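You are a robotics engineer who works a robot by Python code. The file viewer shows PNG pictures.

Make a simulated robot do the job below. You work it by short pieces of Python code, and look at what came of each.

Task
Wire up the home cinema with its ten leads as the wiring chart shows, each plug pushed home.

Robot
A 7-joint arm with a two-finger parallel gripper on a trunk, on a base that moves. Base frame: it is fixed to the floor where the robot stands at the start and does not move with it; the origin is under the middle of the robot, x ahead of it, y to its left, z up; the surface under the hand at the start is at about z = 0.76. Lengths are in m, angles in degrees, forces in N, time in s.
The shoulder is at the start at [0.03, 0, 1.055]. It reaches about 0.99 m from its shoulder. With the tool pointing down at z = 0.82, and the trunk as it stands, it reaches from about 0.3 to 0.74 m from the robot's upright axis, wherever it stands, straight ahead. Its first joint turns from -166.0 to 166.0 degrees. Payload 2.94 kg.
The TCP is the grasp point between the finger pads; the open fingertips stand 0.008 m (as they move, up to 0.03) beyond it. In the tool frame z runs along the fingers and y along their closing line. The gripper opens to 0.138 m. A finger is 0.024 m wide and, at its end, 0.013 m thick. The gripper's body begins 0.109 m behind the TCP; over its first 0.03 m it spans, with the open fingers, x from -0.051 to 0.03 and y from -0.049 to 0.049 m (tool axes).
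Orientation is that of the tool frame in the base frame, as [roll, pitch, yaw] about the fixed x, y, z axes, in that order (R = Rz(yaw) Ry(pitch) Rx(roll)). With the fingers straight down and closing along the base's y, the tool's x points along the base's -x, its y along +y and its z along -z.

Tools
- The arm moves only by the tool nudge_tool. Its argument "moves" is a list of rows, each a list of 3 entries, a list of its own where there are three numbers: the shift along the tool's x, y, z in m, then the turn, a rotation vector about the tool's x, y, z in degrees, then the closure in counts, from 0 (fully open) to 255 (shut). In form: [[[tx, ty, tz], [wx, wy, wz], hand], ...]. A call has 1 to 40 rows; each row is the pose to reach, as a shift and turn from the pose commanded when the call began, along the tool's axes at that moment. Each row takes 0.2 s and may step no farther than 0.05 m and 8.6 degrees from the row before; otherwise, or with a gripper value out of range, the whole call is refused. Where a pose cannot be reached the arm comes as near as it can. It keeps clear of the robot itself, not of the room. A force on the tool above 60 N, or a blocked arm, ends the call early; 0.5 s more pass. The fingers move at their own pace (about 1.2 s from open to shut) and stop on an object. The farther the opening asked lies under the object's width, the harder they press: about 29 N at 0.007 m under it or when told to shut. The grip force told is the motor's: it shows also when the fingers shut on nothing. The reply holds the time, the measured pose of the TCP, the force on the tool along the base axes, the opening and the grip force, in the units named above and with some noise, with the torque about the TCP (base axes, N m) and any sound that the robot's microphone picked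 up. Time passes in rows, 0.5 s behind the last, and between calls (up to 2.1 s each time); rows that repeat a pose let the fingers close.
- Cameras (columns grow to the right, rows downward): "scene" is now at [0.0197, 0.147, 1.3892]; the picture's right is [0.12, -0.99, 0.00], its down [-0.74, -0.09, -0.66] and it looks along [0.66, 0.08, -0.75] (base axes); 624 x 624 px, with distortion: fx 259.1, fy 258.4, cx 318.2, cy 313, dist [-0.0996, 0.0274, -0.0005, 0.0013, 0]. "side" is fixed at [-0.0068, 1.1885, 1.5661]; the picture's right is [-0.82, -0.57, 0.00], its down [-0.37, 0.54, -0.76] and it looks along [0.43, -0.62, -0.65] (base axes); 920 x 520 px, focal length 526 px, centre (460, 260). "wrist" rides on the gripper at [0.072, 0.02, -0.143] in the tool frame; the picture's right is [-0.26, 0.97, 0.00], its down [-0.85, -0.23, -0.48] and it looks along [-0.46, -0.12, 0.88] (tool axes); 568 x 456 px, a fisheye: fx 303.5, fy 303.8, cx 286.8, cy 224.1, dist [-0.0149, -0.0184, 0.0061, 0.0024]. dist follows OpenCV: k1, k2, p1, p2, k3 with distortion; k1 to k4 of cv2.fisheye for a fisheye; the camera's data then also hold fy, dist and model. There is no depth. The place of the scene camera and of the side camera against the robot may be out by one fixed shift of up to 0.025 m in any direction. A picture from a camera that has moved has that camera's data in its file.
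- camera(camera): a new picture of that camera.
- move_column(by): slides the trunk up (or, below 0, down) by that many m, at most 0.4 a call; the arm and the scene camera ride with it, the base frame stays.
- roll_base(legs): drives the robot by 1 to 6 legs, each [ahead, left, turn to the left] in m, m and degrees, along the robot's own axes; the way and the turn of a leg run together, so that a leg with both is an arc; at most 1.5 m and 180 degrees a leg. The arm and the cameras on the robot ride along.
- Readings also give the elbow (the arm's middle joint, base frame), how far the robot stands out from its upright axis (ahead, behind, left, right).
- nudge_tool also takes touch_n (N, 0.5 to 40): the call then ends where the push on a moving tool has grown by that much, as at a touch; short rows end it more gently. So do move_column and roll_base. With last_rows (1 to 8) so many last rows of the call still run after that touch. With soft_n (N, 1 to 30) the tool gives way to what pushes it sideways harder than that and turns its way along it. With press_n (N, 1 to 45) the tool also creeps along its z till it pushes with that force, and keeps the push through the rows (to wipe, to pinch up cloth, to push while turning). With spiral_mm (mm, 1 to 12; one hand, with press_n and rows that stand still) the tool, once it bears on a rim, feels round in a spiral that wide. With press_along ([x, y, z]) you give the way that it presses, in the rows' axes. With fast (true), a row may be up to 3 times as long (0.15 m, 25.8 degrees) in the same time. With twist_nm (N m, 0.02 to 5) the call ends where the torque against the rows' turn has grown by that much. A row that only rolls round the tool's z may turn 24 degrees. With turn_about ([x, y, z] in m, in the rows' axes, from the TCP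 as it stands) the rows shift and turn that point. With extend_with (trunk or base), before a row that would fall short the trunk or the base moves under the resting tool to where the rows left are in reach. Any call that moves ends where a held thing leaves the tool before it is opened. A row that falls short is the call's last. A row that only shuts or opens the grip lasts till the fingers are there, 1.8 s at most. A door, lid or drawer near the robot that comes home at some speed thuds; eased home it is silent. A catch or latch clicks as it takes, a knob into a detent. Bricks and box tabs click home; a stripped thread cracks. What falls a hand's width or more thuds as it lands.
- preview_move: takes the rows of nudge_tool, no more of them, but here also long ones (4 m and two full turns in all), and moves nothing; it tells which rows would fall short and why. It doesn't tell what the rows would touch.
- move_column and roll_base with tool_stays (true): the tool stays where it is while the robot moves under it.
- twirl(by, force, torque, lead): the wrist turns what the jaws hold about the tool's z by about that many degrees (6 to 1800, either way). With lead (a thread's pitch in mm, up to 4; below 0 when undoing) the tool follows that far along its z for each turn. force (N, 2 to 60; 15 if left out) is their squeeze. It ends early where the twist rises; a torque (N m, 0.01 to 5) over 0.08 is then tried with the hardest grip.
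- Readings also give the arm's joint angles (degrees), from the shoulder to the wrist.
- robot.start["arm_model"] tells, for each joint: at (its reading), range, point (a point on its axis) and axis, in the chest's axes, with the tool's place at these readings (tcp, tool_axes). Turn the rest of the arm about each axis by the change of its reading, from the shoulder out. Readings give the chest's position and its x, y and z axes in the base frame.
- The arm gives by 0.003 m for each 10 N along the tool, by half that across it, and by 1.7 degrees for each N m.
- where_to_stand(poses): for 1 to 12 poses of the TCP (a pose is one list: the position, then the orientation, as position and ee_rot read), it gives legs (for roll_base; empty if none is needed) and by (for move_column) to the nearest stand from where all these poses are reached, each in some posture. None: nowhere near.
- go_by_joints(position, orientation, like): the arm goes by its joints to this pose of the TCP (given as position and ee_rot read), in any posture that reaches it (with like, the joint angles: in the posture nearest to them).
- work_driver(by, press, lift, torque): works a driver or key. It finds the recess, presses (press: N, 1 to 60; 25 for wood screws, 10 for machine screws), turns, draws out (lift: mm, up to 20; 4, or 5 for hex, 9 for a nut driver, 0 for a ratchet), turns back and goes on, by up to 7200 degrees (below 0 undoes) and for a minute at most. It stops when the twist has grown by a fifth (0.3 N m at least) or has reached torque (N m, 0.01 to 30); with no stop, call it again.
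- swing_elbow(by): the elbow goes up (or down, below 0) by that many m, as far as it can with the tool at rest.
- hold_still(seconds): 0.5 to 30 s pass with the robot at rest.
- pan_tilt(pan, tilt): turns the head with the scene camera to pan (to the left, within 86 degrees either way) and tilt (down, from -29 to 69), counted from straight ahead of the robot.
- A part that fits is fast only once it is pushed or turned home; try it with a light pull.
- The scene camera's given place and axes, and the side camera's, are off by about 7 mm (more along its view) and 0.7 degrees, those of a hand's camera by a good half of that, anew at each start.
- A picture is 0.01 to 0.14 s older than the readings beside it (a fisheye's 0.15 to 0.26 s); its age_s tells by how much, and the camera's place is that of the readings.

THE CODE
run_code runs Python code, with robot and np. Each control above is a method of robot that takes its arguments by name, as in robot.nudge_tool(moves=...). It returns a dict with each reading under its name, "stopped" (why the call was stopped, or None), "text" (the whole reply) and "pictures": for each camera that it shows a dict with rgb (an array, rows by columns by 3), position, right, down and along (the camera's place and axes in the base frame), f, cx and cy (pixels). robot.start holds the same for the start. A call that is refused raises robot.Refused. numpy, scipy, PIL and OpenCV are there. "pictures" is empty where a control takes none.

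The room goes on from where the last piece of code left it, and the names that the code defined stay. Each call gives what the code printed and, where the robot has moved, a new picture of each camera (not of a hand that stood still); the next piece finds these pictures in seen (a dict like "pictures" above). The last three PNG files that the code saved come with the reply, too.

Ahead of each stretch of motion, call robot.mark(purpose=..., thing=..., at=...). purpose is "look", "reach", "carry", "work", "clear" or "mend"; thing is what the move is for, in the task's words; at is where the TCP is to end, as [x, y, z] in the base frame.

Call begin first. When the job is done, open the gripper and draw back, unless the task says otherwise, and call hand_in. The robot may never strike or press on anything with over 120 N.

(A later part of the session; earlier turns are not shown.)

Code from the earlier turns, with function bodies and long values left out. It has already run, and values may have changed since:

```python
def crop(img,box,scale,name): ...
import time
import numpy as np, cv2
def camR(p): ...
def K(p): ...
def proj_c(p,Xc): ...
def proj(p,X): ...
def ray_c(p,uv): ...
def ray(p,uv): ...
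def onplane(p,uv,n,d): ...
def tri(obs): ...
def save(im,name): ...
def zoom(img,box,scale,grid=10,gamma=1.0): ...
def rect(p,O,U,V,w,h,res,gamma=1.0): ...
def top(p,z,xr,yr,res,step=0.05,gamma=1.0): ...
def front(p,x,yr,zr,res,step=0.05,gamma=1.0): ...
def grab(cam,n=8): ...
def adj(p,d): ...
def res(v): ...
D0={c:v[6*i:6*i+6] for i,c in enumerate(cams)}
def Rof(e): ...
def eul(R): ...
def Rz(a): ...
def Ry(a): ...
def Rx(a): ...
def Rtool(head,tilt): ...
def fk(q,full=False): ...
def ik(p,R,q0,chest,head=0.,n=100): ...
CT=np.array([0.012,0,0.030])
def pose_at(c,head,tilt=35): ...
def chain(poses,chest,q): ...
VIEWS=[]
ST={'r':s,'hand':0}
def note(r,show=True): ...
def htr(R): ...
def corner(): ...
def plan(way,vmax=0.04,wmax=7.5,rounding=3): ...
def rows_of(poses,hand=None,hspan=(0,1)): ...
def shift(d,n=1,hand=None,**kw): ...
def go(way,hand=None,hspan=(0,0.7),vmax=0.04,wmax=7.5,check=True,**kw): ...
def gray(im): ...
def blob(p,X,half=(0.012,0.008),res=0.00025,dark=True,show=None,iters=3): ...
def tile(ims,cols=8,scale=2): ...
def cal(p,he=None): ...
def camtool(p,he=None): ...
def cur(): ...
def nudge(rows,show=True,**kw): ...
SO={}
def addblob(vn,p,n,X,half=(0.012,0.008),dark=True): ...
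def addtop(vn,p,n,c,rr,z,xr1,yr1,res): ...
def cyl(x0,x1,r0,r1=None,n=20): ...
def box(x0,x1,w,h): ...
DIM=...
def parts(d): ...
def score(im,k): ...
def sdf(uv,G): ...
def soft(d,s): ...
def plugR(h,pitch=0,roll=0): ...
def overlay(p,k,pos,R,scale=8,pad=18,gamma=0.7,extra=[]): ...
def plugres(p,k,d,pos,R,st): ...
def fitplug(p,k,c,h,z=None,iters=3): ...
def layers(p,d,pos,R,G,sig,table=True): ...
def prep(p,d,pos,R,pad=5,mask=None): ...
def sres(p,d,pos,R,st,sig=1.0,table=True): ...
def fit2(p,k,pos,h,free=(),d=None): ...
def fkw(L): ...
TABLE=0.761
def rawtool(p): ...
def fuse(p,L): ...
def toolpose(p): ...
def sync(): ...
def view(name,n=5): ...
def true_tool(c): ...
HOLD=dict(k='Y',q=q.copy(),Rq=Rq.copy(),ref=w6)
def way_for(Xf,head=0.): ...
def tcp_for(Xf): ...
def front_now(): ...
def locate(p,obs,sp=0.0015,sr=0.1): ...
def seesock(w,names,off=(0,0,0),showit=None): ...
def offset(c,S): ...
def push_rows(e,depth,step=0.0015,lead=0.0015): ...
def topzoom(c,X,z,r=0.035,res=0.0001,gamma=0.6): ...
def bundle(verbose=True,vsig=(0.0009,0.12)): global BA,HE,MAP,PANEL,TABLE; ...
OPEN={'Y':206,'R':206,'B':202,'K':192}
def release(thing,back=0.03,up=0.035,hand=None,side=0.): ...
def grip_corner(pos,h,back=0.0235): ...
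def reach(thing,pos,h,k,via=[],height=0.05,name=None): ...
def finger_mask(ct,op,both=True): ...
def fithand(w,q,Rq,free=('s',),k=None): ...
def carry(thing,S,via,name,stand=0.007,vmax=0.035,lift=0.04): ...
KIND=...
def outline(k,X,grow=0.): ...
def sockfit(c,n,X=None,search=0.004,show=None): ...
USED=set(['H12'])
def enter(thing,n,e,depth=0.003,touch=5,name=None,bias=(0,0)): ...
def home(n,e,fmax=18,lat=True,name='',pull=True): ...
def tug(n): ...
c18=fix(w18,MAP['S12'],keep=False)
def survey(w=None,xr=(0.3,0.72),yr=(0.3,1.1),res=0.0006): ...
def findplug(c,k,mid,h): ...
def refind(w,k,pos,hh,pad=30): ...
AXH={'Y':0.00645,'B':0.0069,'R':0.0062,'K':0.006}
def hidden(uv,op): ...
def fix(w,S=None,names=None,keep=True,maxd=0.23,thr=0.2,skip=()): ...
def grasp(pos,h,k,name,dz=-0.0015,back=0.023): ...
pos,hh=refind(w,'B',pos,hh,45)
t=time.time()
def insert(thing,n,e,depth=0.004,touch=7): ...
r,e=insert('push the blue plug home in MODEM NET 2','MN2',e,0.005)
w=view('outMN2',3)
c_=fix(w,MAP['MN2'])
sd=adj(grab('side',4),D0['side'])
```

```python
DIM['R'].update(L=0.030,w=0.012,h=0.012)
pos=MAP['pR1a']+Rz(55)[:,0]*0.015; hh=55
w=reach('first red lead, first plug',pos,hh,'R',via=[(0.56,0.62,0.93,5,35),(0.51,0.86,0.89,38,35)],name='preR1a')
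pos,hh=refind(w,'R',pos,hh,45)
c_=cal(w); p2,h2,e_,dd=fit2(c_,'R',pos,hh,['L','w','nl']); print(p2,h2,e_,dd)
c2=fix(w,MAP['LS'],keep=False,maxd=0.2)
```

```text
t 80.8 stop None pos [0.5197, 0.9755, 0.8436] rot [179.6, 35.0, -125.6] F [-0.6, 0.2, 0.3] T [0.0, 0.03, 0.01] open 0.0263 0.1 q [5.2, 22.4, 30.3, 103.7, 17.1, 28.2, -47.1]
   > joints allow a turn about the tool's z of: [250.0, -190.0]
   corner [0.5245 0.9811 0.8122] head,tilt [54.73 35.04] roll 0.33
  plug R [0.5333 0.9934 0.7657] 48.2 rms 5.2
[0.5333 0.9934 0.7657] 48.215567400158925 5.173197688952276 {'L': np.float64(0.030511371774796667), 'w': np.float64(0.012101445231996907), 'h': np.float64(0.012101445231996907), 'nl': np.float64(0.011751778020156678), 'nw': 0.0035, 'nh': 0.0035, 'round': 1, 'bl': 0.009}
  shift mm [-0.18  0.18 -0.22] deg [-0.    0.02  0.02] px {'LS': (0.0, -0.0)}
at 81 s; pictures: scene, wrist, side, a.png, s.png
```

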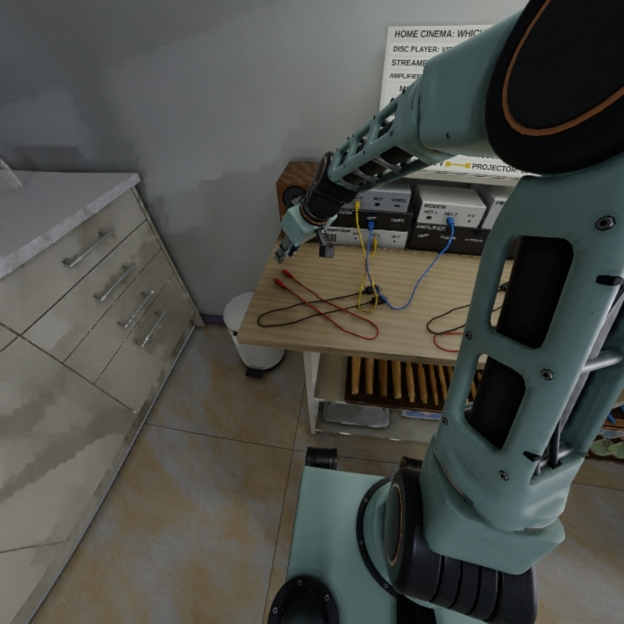

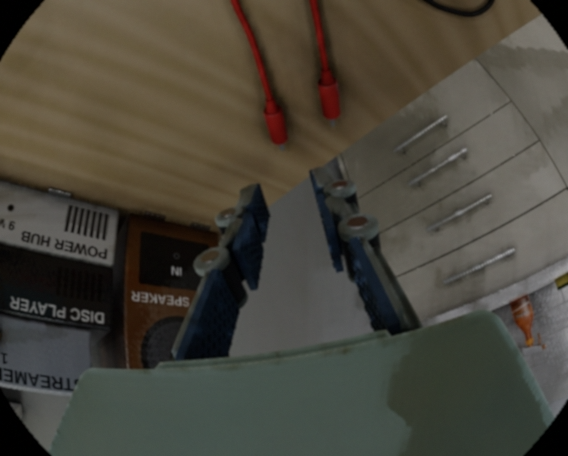

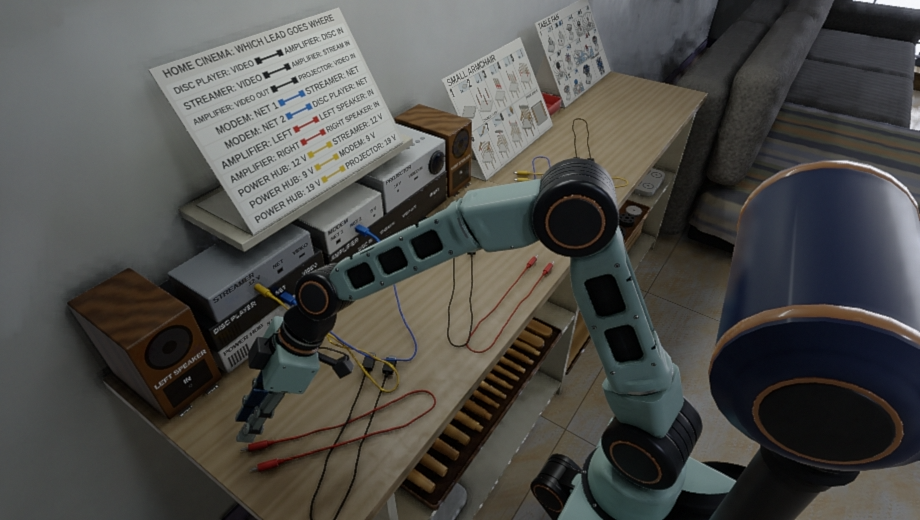

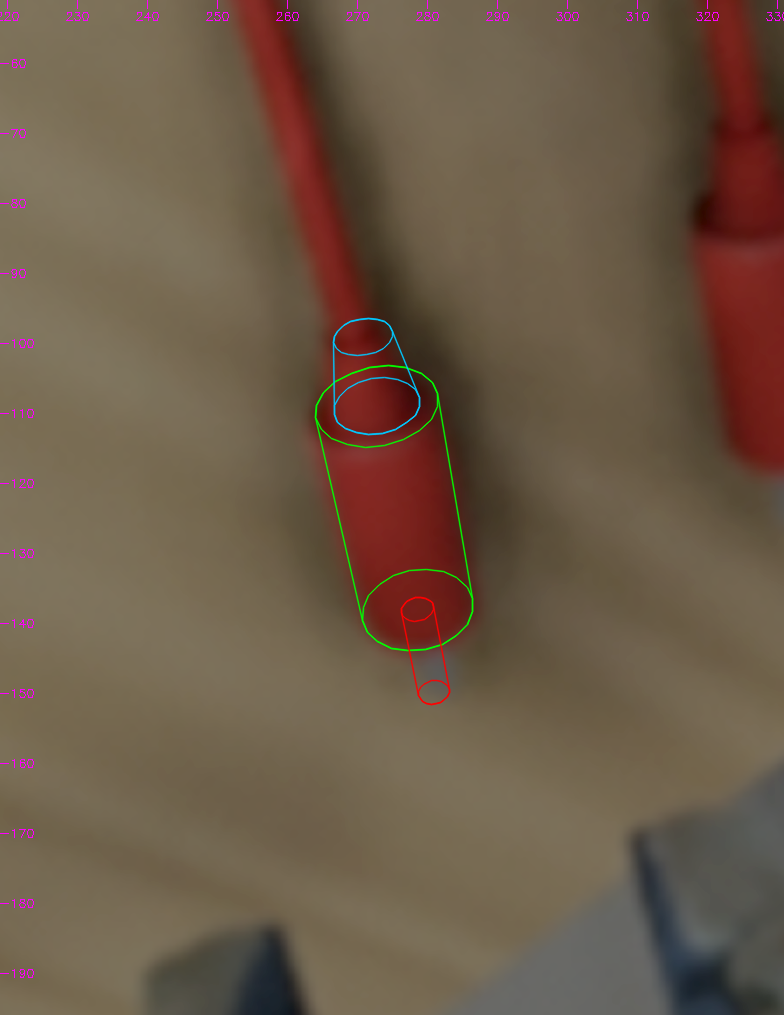

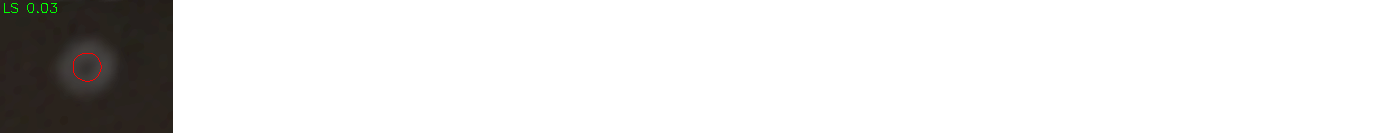

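```python
src=open('lib3.py').read()
src=src.replace("""    v=np.ones(n)
    if n>=4: v[0]=v[-1]=0.45; v[1]=v[-2]=0.8
""","""    v=np.ones(n)
    if n>=4:
        v[0]=0.45; v[1]=0.8; v[-2]=0.8; v[-1]=0.4
        if ease: v=np.r_[v,0.07]
""").replace("rounding=3):","rounding=3,ease=True):")
src=src.replace("""        rows.append([[float(x) for x in R0.T@(p-p0)]""","""        if abs(h1-h0)<40: a=float(a>0.4)
        rows.append([[float(x) for x in R0.T@(p-p0)]""")
i0=src.index('def plan'); i1=src.index('def nudge'); exec(src[i0:i1])
OPEN.update(Y=207,R=207,B=207,K=194)
def grasp(pos,h,k,name,dz=-0.0015,back=0.0235):
    g=grip_corner(pos,h,back); z=TABLE+dz
    poses=plan([(g[0],g[1],z+0.022,h,35),(g[0],g[1],z+0.004,h,35)],0.022,ease=False)
    poses+=[(poses[-1][0]-[0,0,a],poses[-1][1]) for a in (0.0028,0.004)]
    rows=rows_of(poses); rows.append([rows[-1][0],rows[-1][1],255])
    r=nudge(rows); w=view(name,4)
    p,R=cur(); hh=htr(R)[0]; Rq=R.T@plugR(hh)
    q=CT+Rq[:,0]*back+Rq[:,2]*AXH[k]; q[1]=0
    HOLD.clear(); HOLD.update(k=k,q=q,Rq=Rq,ref=w)
    q2,_=fithand(w,q,Rq)
    if np.linalg.norm(q2-q)<0.004: HOLD['q']=q2
    print('  corner is %.1f mm behind the front'%((HOLD['q']-CT)@Rq[:,0]*1e3))
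    save(overlay(camtool(w),k,HOLD['q'],Rq,9,22,0.6),'g.png')
    if abs(r['opening']-DIM[k]['w'])>0.0025: raise RuntimeError('odd opening')
    return w
def carry(thing,S,via,name,stand=0.006,vmax=0.035,lift=0.04,side=0.):
    d=DIM[HOLD['k']]; robot.mark(purpose='carry',thing=thing,at=tcp_for(S))
    c=corner(); h,t=htr(cur()[1]); pre2=way_for(S+[-d['nl']-stand-0.028,0,0])
    poses=plan(([(c[0],c[1],c[2]+lift,h,t)] if lift else [])+list(via)+[(pre2[0]-0.012,pre2[1]+side,pre2[2])+pre2[3:],(pre2[0]+0.012,)+pre2[1:]],vmax,ease=False)
    poses+=[(poses[-1][0]+[a,0,0],poses[-1][1]) for a in (0.010,0.015,0.016)]
    rows=rows_of(poses); pv=robot.preview_move(moves=rows)
    if 'every row is in reach' not in pv['text']: raise RuntimeError(pv['text'])
    r=nudge(rows); w=view(name); c_=cal(w); offset(c_,S)
    save(front(c_,PANEL,(S[1]-0.2,S[1]+0.17),(S[2]-0.07,S[2]+0.1),0.00027,0.02,0.6),'f.png')
    save(np.hstack([overlay(camtool(w_),HOLD['k'],HOLD['q'],HOLD['Rq'],9,20,0.55) for w_ in (HOLD['ref'],w)]),'g.png')
    return w
wpre=w
c2=fix(w,names=['LS','H9'],keep=False); print(findplug(c2,'R',pos-Rz(hh)[:,0]*0.015,hh))
w=grasp(pos+[0.001,0,0],50,'R','gripR1a')
c2=fix(w,names=['LS','H9'],keep=False)
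save(front(c2,PANEL,(0.78,1.06),(0.75,0.9),0.00025,0.02,0.5),'f.png')
```

```text
shift mm [ 0.09  0.25 -0.19] deg [-0.07  0.01  0.05] px {'LS': (0.0, -0.0), 'H9': (-0.0, 0.0)}
  plug R [0.533  0.9932 0.7657] 48.2 rms 5.2
(array([0.533 , 0.9932, 0.7657]), np.float64(48.23975060200928))
t 82.9 stop None pos [0.5134, 0.9678, 0.7906] rot [-179.6, 35.1, -129.7] F [-0.5, 0.2, 1.1] T [-0.02, 0.03, -0.01] open 0.0128 29.0 q [3.1, 24.8, 28.6, 110.4, 16.8, 17.0, -44.6]
   > joints allow a turn about the tool's z of: [250.0, -200.0]
   corner [0.5188 0.974  0.7589] head,tilt [50.05 35.09] roll -0.33
  in hand {'s': np.float64(-0.63)} rms 7.1
  corner is 22.9 mm behind the front
  shift mm [-0.24  0.86 -0.25] deg [-0.02  0.02  0.07] px {'LS': (0.0, -0.0), 'H9': (0.0, 0.0)}
at 83 s; pictures: scene, wrist, side, g.png, s.png, f.png
```

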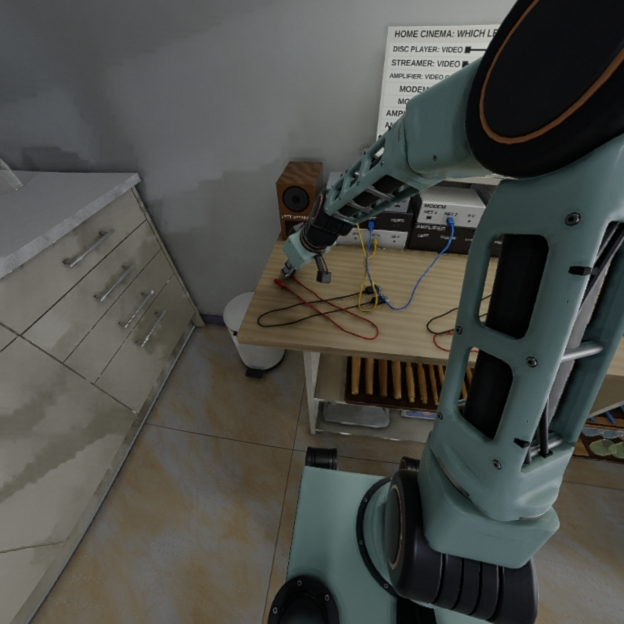

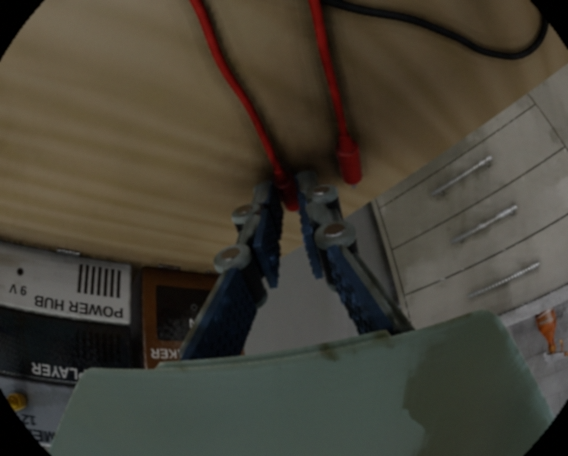

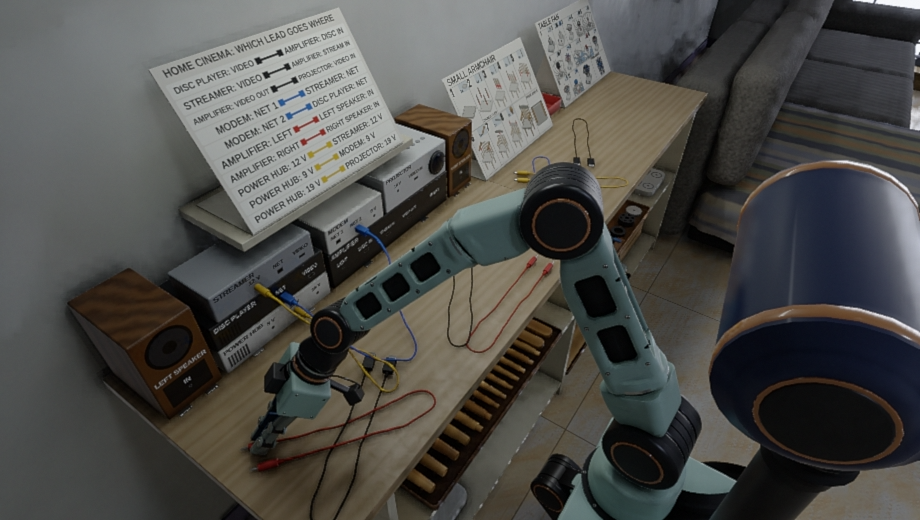

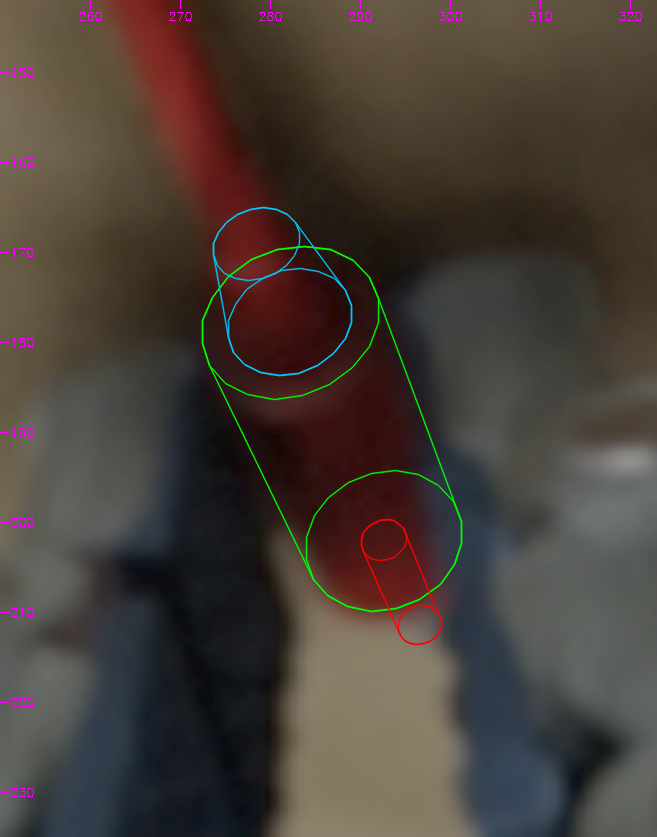

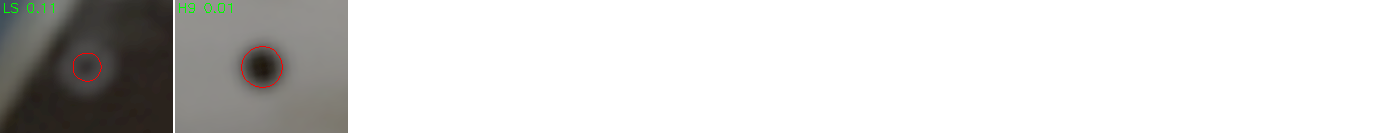

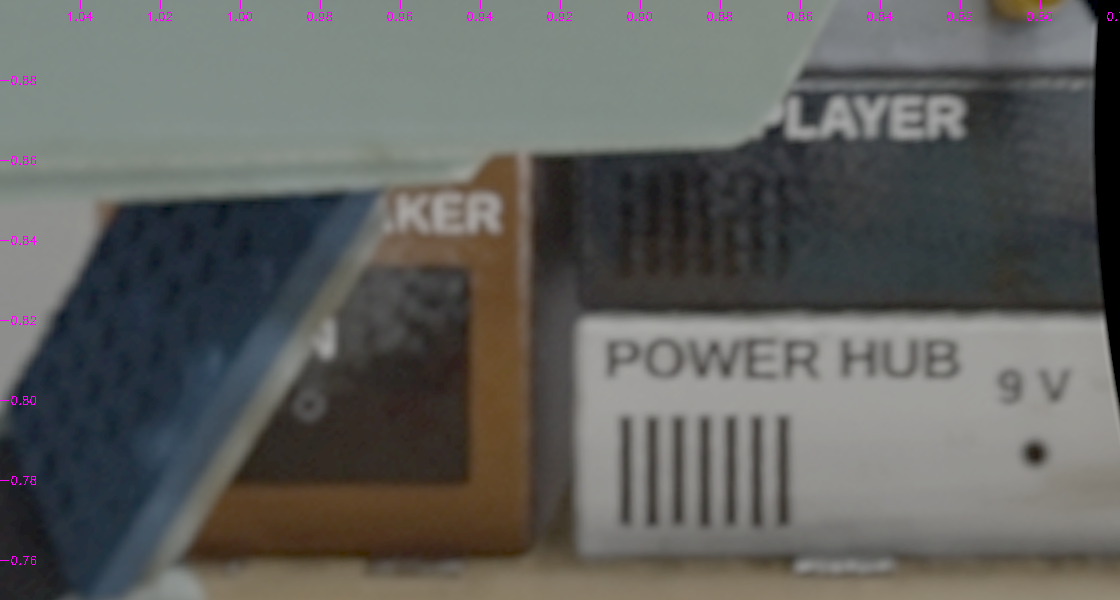

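```python
AXH['R']=0.0066; HOLD['q']=HOLD['q']+HOLD['Rq'][:,2]*0.0002+HOLD['Rq'][:,0]*0.0008
PATCH={}; PRES=0.0002
def addpatch(name,c,y,z,hy,hz):
    X=np.array([PANEL,y,z]); MAP[name]=X
    PATCH[name]=(hy,hz,gray(rect(c,X+[0,hy,hz],[0,-1,0],[0,0,-1],2*hy+PRES,2*hz+PRES,PRES,0.7)).astype(np.float32))
def matchpatch(c,name,m=0.004,show=None):
    hy,hz,Tm=PATCH[name]; X=MAP[name]
    im=rect(c,X+[0,hy+m,hz+m],[0,-1,0],[0,0,-1],2*(hy+m)+PRES,2*(hz+m)+PRES,PRES,0.7)
    Rm=cv2.matchTemplate(gray(im).astype(np.float32),Tm,cv2.TM_CCOEFF_NORMED); j,i=np.unravel_index(Rm.argmax(),Rm.shape); sc=Rm[j,i]
    if 0<i<Rm.shape[1]-1 and 0<j<Rm.shape[0]-1:
        di=0.5*(Rm[j,i-1]-Rm[j,i+1])/(Rm[j,i-1]-2*sc+Rm[j,i+1]); dj=0.5*(Rm[j-1,i]-Rm[j+1,i])/(Rm[j-1,i]-2*sc+Rm[j+1,i])
    else: di=dj=0; sc=0
    Xc=X+[0,m-(i+di)*PRES,m-(j+dj)*PRES]
    if show is not None: cv2.putText(im,'%s %.2f'%(name,sc),(2,12),0,0.45,(0,255,0),1); show.append(im)
    return proj(c,Xc),Xc,sc
def fix(w,S=None,names=None,keep=True,maxd=0.23,thr=0.2,skip=()):
    c=cal(w); show=[]; obs={}
    near=np.array(S) if S is not None else toolpose(w)[0]
    for n in (names or [n for n in list(KIND)+list(PATCH) if n in MAP and n not in USED and n not in skip]):
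        X=MAP[n]; Xc=(X-c['position'])@camR(c); uv=proj(c,X)
        if not names:
            if np.linalg.norm(X-near)>maxd or Xc[2]<0.03 or not(12<uv[0]<556 and 12<uv[1]<444) or hidden(uv,w['opening']): continue
            if np.hypot(uv[0]-287,uv[1]-224)>315: continue
        if n in PATCH:
            uv,Xb,sc=matchpatch(c,n,show=show)
            if sc>0.88: obs[n]=uv
            continue
        uv,Xb,sc=sockfit(c,n,search=0.003,show=show)
        if sc<thr: obs[n]=uv
    cl=locate(w,obs,0.0013,0.15) if obs else c
    if keep:
        for n,uv in obs.items():
            if n in KIND and np.abs(proj(cl,MAP[n])-uv).max()<0.8: SO[(w['name'],n)]=uv
    if show: save(tile(show,8,1),'s.png')
    return cl
cp=fix(wpre,names=['LS','H9'],keep=False)
addpatch('plateR',cp,0.943,0.779,0.007,0.007); addpatch('plateRU',cp,0.943,0.8335,0.007,0.005); addpatch('KER',cp,0.947,0.846,0.012,0.007)
addpatch('grille',cp,0.884,0.782,0.024,0.016); addpatch('POWER',cp,0.888,0.811,0.02,0.007)
for n in PATCH: print(n,np.round((matchpatch(c2,n)[1]-MAP[n])*1e3,2),matchpatch(c2,n)[2],np.round((matchpatch(c18,n)[1]-MAP[n])*1e3,2),matchpatch(c18,n)[2])
w=carry('first red lead, plug for LEFT SPEAKER IN',MAP['LS'],[(0.565,0.985,0.80,15,35)],'preLS',lift=0.035)
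c_=fix(w,MAP['LS'],skip=('LS',)); e=offset(c_,MAP['LS'])
```

```text
shift mm [ 0.09  0.25 -0.19] deg [-0.07  0.01  0.05] px {'LS': (0.0, -0.0), 'H9': (-0.0, 0.0)}
plateR [ 0.    0.1  -0.25] 0.9879724 [ 0.   -0.18 -0.24] 0.9812447
plateRU [ 0.   -0.07  0.18] 0.87416756 [ 0.   -0.2  -0.24] 0.98760647
KER [ 0.   -0.03  0.02] 0.9821399 [ 0.   -0.12 -0.34] 0.96990347
grille [ 0.   -0.05 -0.1 ] 0.97385854 [ 0.   -0.37  0.18] 0.9679983
POWER [ 0.   -0.04 -0.04] 0.97203445 [ 0.   -0.33 -0.1 ] 0.910029
t 85.9 stop None pos [0.6423, 0.9829, 0.8232] rot [-179.6, 35.0, -179.8] F [0.0, 0.2, -0.2] T [-0.01, 0.01, 0.0] open 0.0128 28.4 q [-45.4, 39.3, -23.6, 78.9, -5.1, 33.7, 34.5]
   > joints allow a turn about the tool's z of: [180.0, -240.0]
   corner [0.6502 0.9824 0.7924] head,tilt [-0.03 35.04] roll -0.35
  nose-socket mm [-5.24 -0.35  0.21] plug roll,pitch(down+),yaw [-0.02  0.06 -0.03]
  shift mm [-0.44  1.23 -0.91] deg [-0.04  0.06  0.07] px {'H9': (0.0, 0.1), 'grille': (-0.0, -0.2), 'POWER': (0.0, 0.0)}
  nose-socket mm [-5.77  1.05 -0.9 ] plug roll,pitch(down+),yaw [-0.06  0.12  0.04]
at 86 s; pictures: scene, wrist, side, f.png, g.png
```

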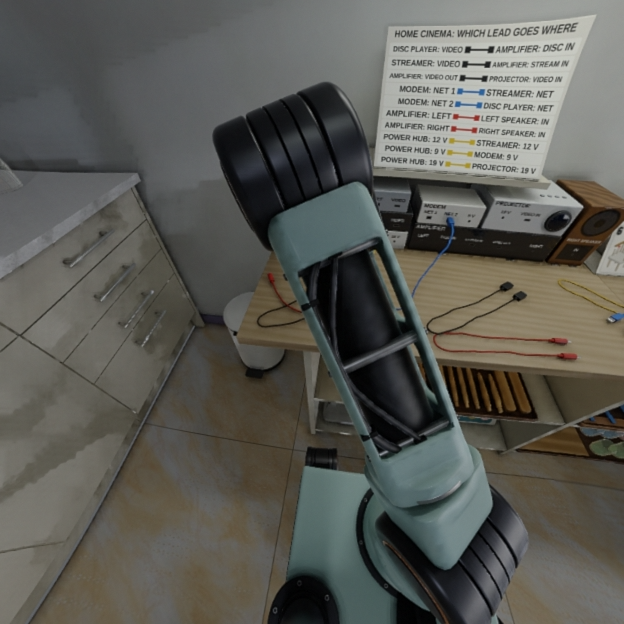

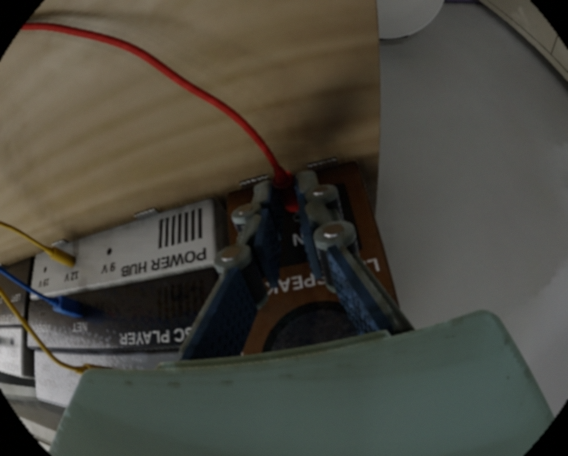

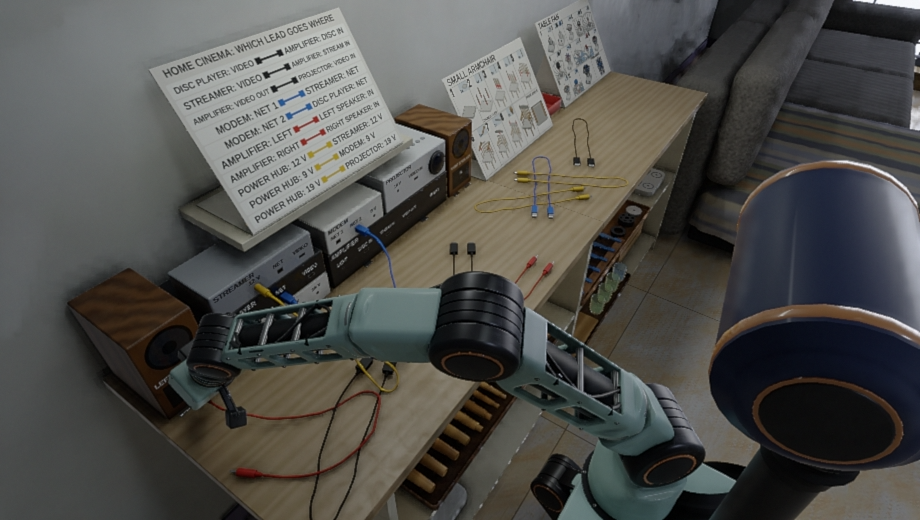

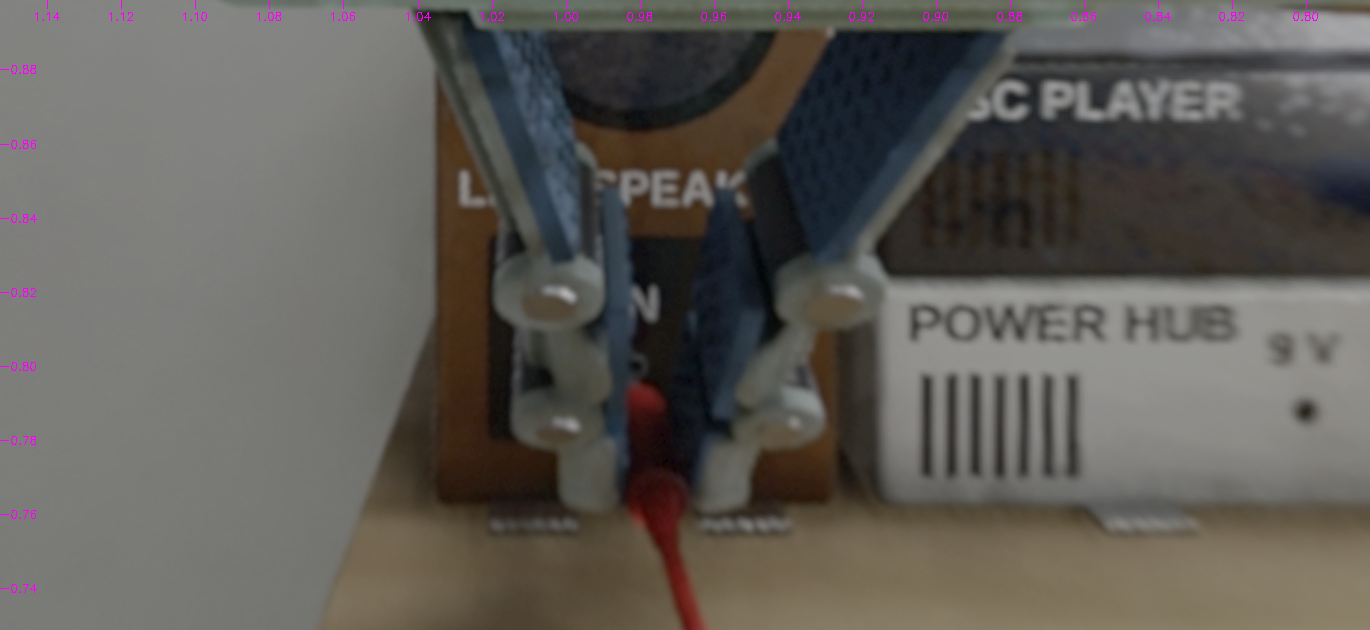

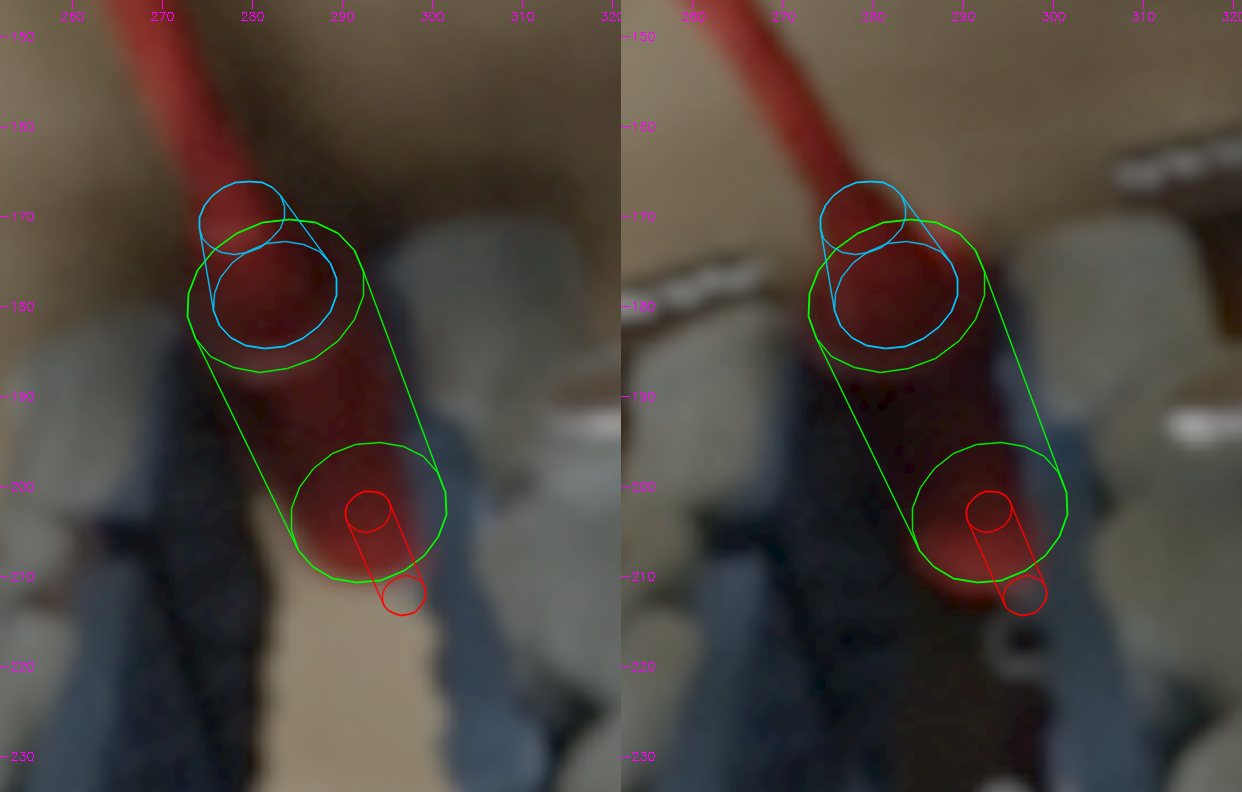

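```python
print(proj(c_,MAP['LS']))
r,e=insert('push the red plug home in LEFT SPEAKER IN','LS',e,0.004)
```

```text
[297.1682 217.088 ]
t 87.5 stop None pos [0.6514, 0.98, 0.8246] rot [-179.5, 34.8, -179.8] F [-3.7, -1.3, 0.5] T [0.02, 0.07, -0.02] open 0.0128 28.6 q [-44.1, 40.4, -22.9, 76.7, -4.6, 34.7, 33.6]
   > joints allow a turn about the tool's z of: [170.0, -240.0]
   corner [0.6588 0.9809 0.7927] head,tilt [-0.08 34.84] roll -0.42
  shift mm [-0.21  0.93 -0.39] deg [-0.03  0.03  0.07] px {'H9': (0.0, 0.1), 'grille': (-0.0, -0.2), 'POWER': (0.0, 0.0)}
  nose-socket mm [ 3.11 -0.69 -0.08] plug roll,pitch(down+),yaw [-0.12  0.29 -0.01]
t 89.5 stop None pos [0.6608, 0.9808, 0.8241] rot [-179.4, 34.2, -179.7] F [-16.1, -3.6, 1.3] T [-0.05, 0.31, -0.03] open 0.0128 28.6 q [-42.2, 42.3, -21.7, 72.9, -3.8, 37.0, 32.3]
   > joints allow a turn about the tool's z of: [170.0, -230.0]
   > heard: snap
   corner [0.6679 0.9814 0.7915] head,tilt [-0.05 34.19] roll -0.58
  shift mm [0.96 0.98 0.9 ] deg [ 0.01 -0.04  0.11] px {'H9': (0.1, 0.0), 'grille': (-0.0, -0.2), 'POWER': (-0.0, 0.1)}
  nose-socket mm [13.57  0.1  -0.24] plug roll,pitch(down+),yaw [-0.24  0.87  0.06]
t 90.3 stop None pos [0.6604, 0.9807, 0.8236] rot [-179.6, 35.0, -179.8] F [1.9, 0.0, -0.9] T [0.0, -0.03, 0.06] open 0.0128 29.3 q [-42.9, 41.6, -22.3, 74.5, -4.2, 35.3, 32.9]
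   > joints allow a turn about the tool's z of: [170.0, -230.0]
   corner [0.6689 0.9813 0.792 ] head,tilt [-0.04 35.03] roll -0.36
  shift mm [0.02 1.54 0.35] deg [-0.06  0.02  0.09] px {'H9': (0.0, 0.1), 'grille': (-0.1, -0.2), 'POWER': (0.1, 0.1)}
  nose-socket mm [13.45  0.25  0.08] plug roll,pitch(down+),yaw [-0.09  0.08  0.04]
at 90 s; pictures: scene, wrist, side, g.png
```

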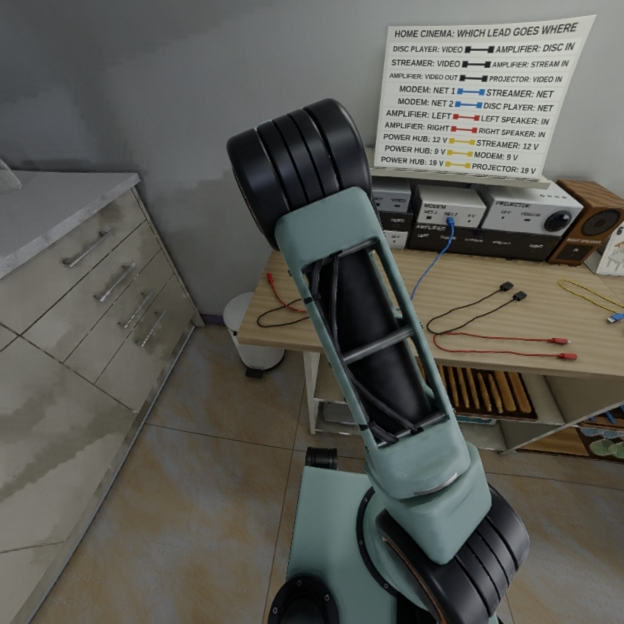

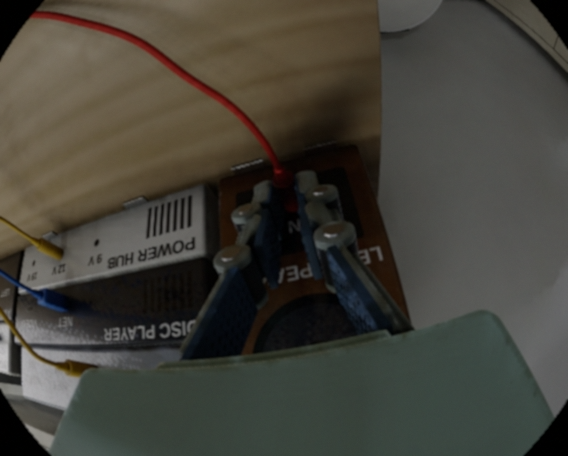

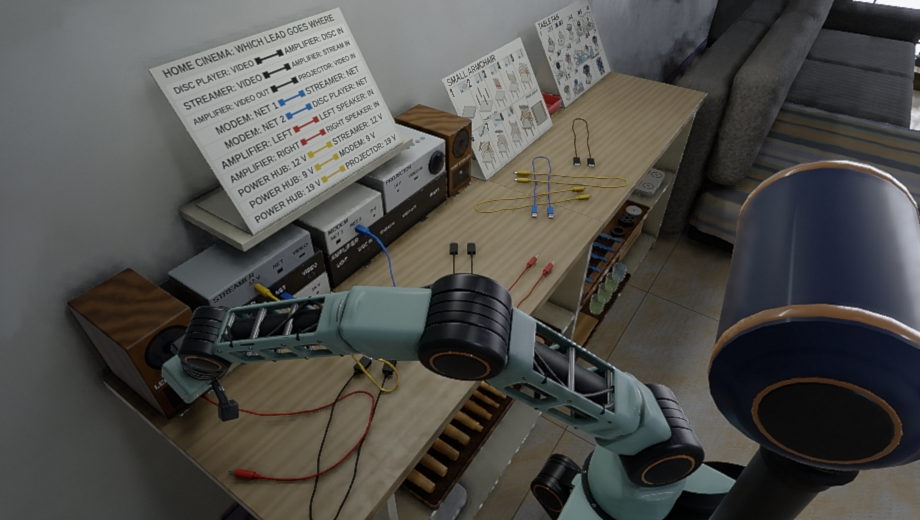

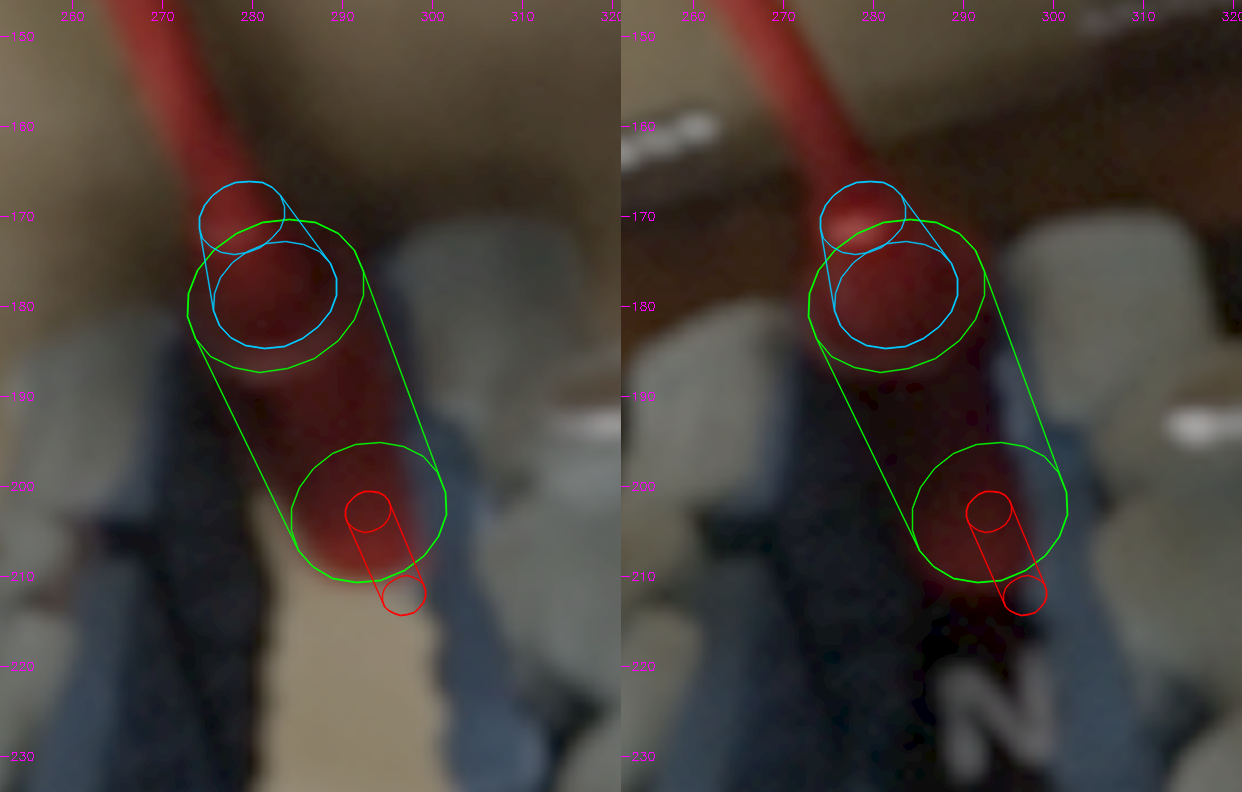

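```python
r=release('first red lead, plug in LEFT SPEAKER IN',back=0.125,up=0.10)
w=view('outLS',3)
robot.mark(purpose='reach',thing='black lead in the middle of the table',at=[float(x) for x in cur()[0]+[0.02,-0.31,0]])
r=note(robot.roll_base(legs=[[0.018,-0.308,-0.2]])); print(r['robot x, y, heading'],r['chest position']); ST['stand']=2; sync()
w=view('stand2',4); c_=fix(w,[PANEL,0.62,0.84],maxd=0.2)
sd=adj(grab('side',2),D0['side'])
save(top(sd,TABLE+0.004,(0.3,0.72),(0.3,1.1),0.0006,0.05,0.7),'a.png')
```

```text
t 92.6 stop None pos [0.5357, 0.9801, 0.9241] rot [179.6, 34.9, 180.0] F [0.4, -0.5, 0.5] T [0.0, 0.01, 0.03] open 0.0256 0.1 q [-59.1, 19.8, -29.0, 92.6, -13.9, 41.2, 42.5]
   > joints allow a turn about the tool's z of: [180.0, -230.0]
   corner [0.5433 0.9804 0.8919] head,tilt [ 0.18 34.89] roll 0.28
t 95.9 stop None pos [0.5539, 0.6769, 0.9248] rot [179.6, 34.9, 180.0] F [-0.5, 0.1, 0.0] T [-0.03, 0.02, -0.01] open 0.0256 0.1 q [-59.1, 19.8, -28.9, 92.4, -13.8, 41.3, 42.5]
[-0.0164, 0.3839, 0.7] [-0.0175, 0.3854, 0.9056]
  shift mm [-0.02 -1.53 -0.38] deg [-0.1   0.06 -0.03] px {'H9': (-0.0, -0.1), 'H19': (-0.0, -0.0), 'M9': (0.0, -0.0), 'SNET': (-0.0, 0.1), 'ADISC': (0.5, -0.1), 'ASTR': (-0.2, 0.2)}
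at 96 s; pictures: scene, wrist, side, s.png, a.png
```

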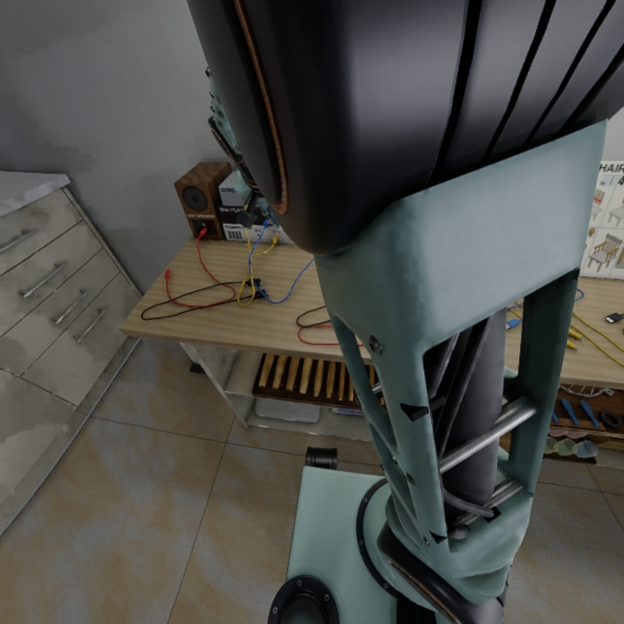

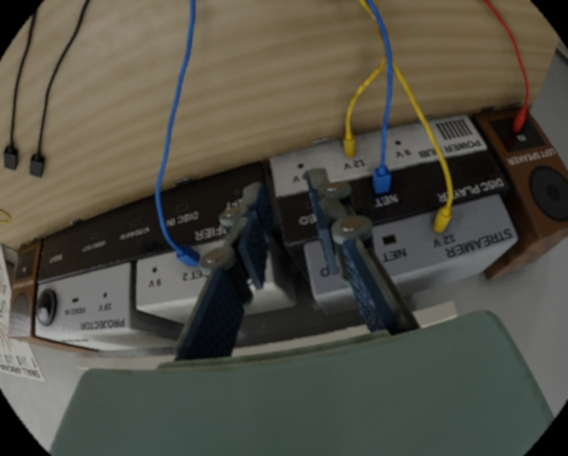

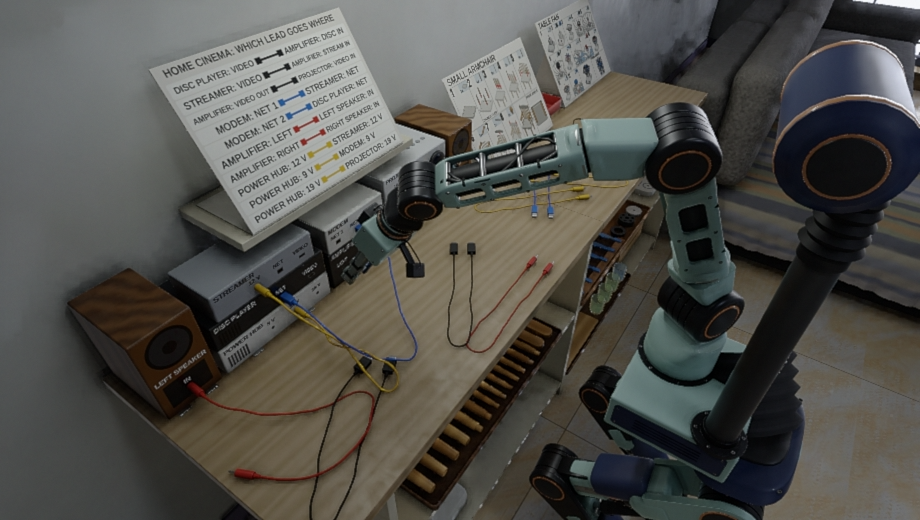

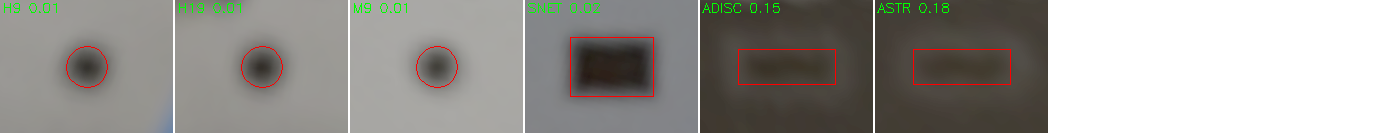

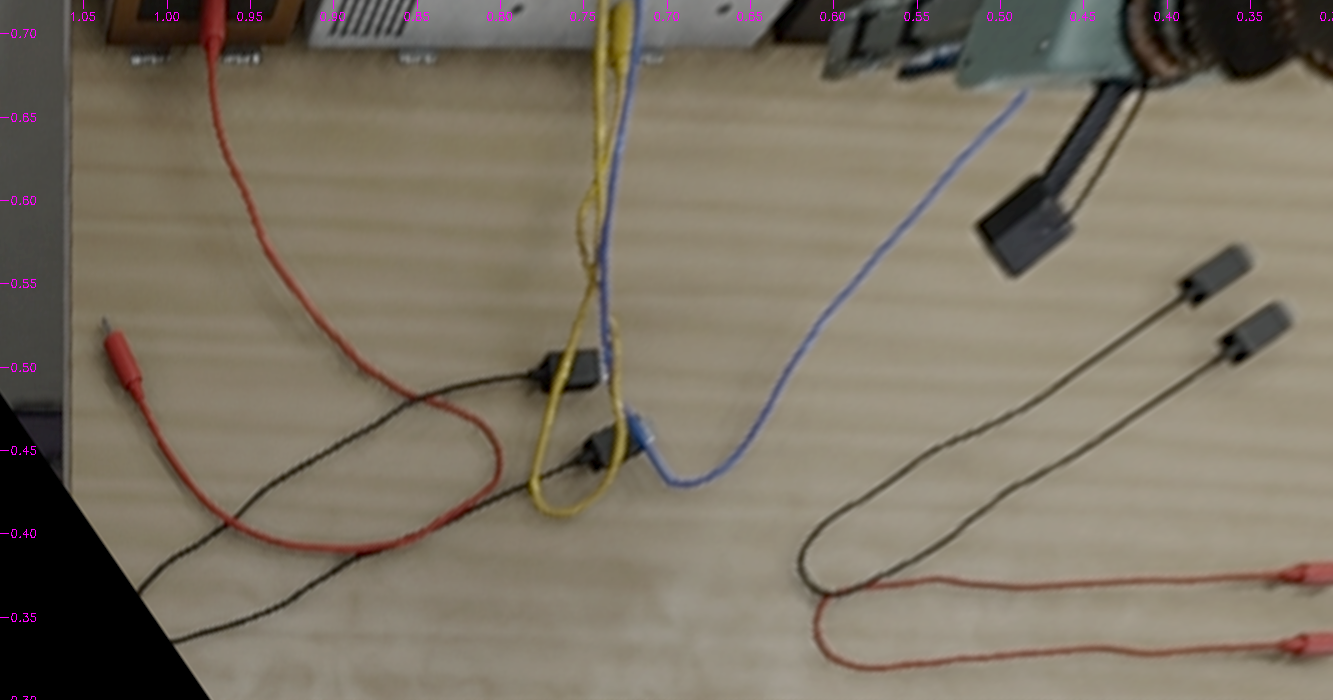

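```python
pos=MAP['pK2a']+Rz(-55)[:,0]*0.015; hh=-55
w=reach('black lead for the projector, first plug',pos,hh,'K',via=[(0.535,0.50,0.885,-30,35)],name='preK2a')
pos,hh=refind(w,'K',pos,hh,45)
c_=cal(w); p2,h2,e_,dd=fit2(c_,'K',pos,hh,['L','w','nl','h']); print(p2,h2,e_,dd)
c2=fix(w,[PANEL,0.38,0.83],maxd=0.2,thr=0.25)
save(front(c2,PANEL,(0.08,0.56),(0.75,0.95),0.00035,0.02,0.55),'f.png')
```

```text
t 98.6 stop None pos [0.5443, 0.3848, 0.8397] rot [180.0, 34.9, 124.8] F [0.2, 0.8, 0.0] T [-0.01, -0.01, -0.03] open 0.0327 0.1 q [-53.1, 26.4, -47.2, 104.8, -18.8, 43.6, 79.3]
   > joints allow a turn about the tool's z of: [160.0, -270.0]
   corner [0.5485 0.3792 0.8076] head,tilt [-55.28  34.9 ] roll -0.08
  plug K [0.5636 0.3614 0.7652] -56.7 rms 8.3
[0.5646 0.3584 0.7642] -57.286083577840564 7.864863411261804 {'L': np.float64(0.03163862177629085), 'w': np.float64(0.018366045756999686), 'h': np.float64(0.009069837102125366), 'nl': np.float64(0.0063834765304955805), 'nw': 0.014, 'nh': 0.0045, 'round': 0, 'bl': 0.009}
  shift mm [-1.84  0.18 -0.85] deg [-0.02 -0.02  0.14] px {'P19': (-0.1, -0.0), 'ADISC': (0.0, -0.4), 'ASTR': (-0.0, 0.2), 'AVOUT': (0.6, 0.1), 'PVID': (-0.1, -0.0)}
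at 99 s; pictures: scene, wrist, side, a.png, s.png, f.png
```

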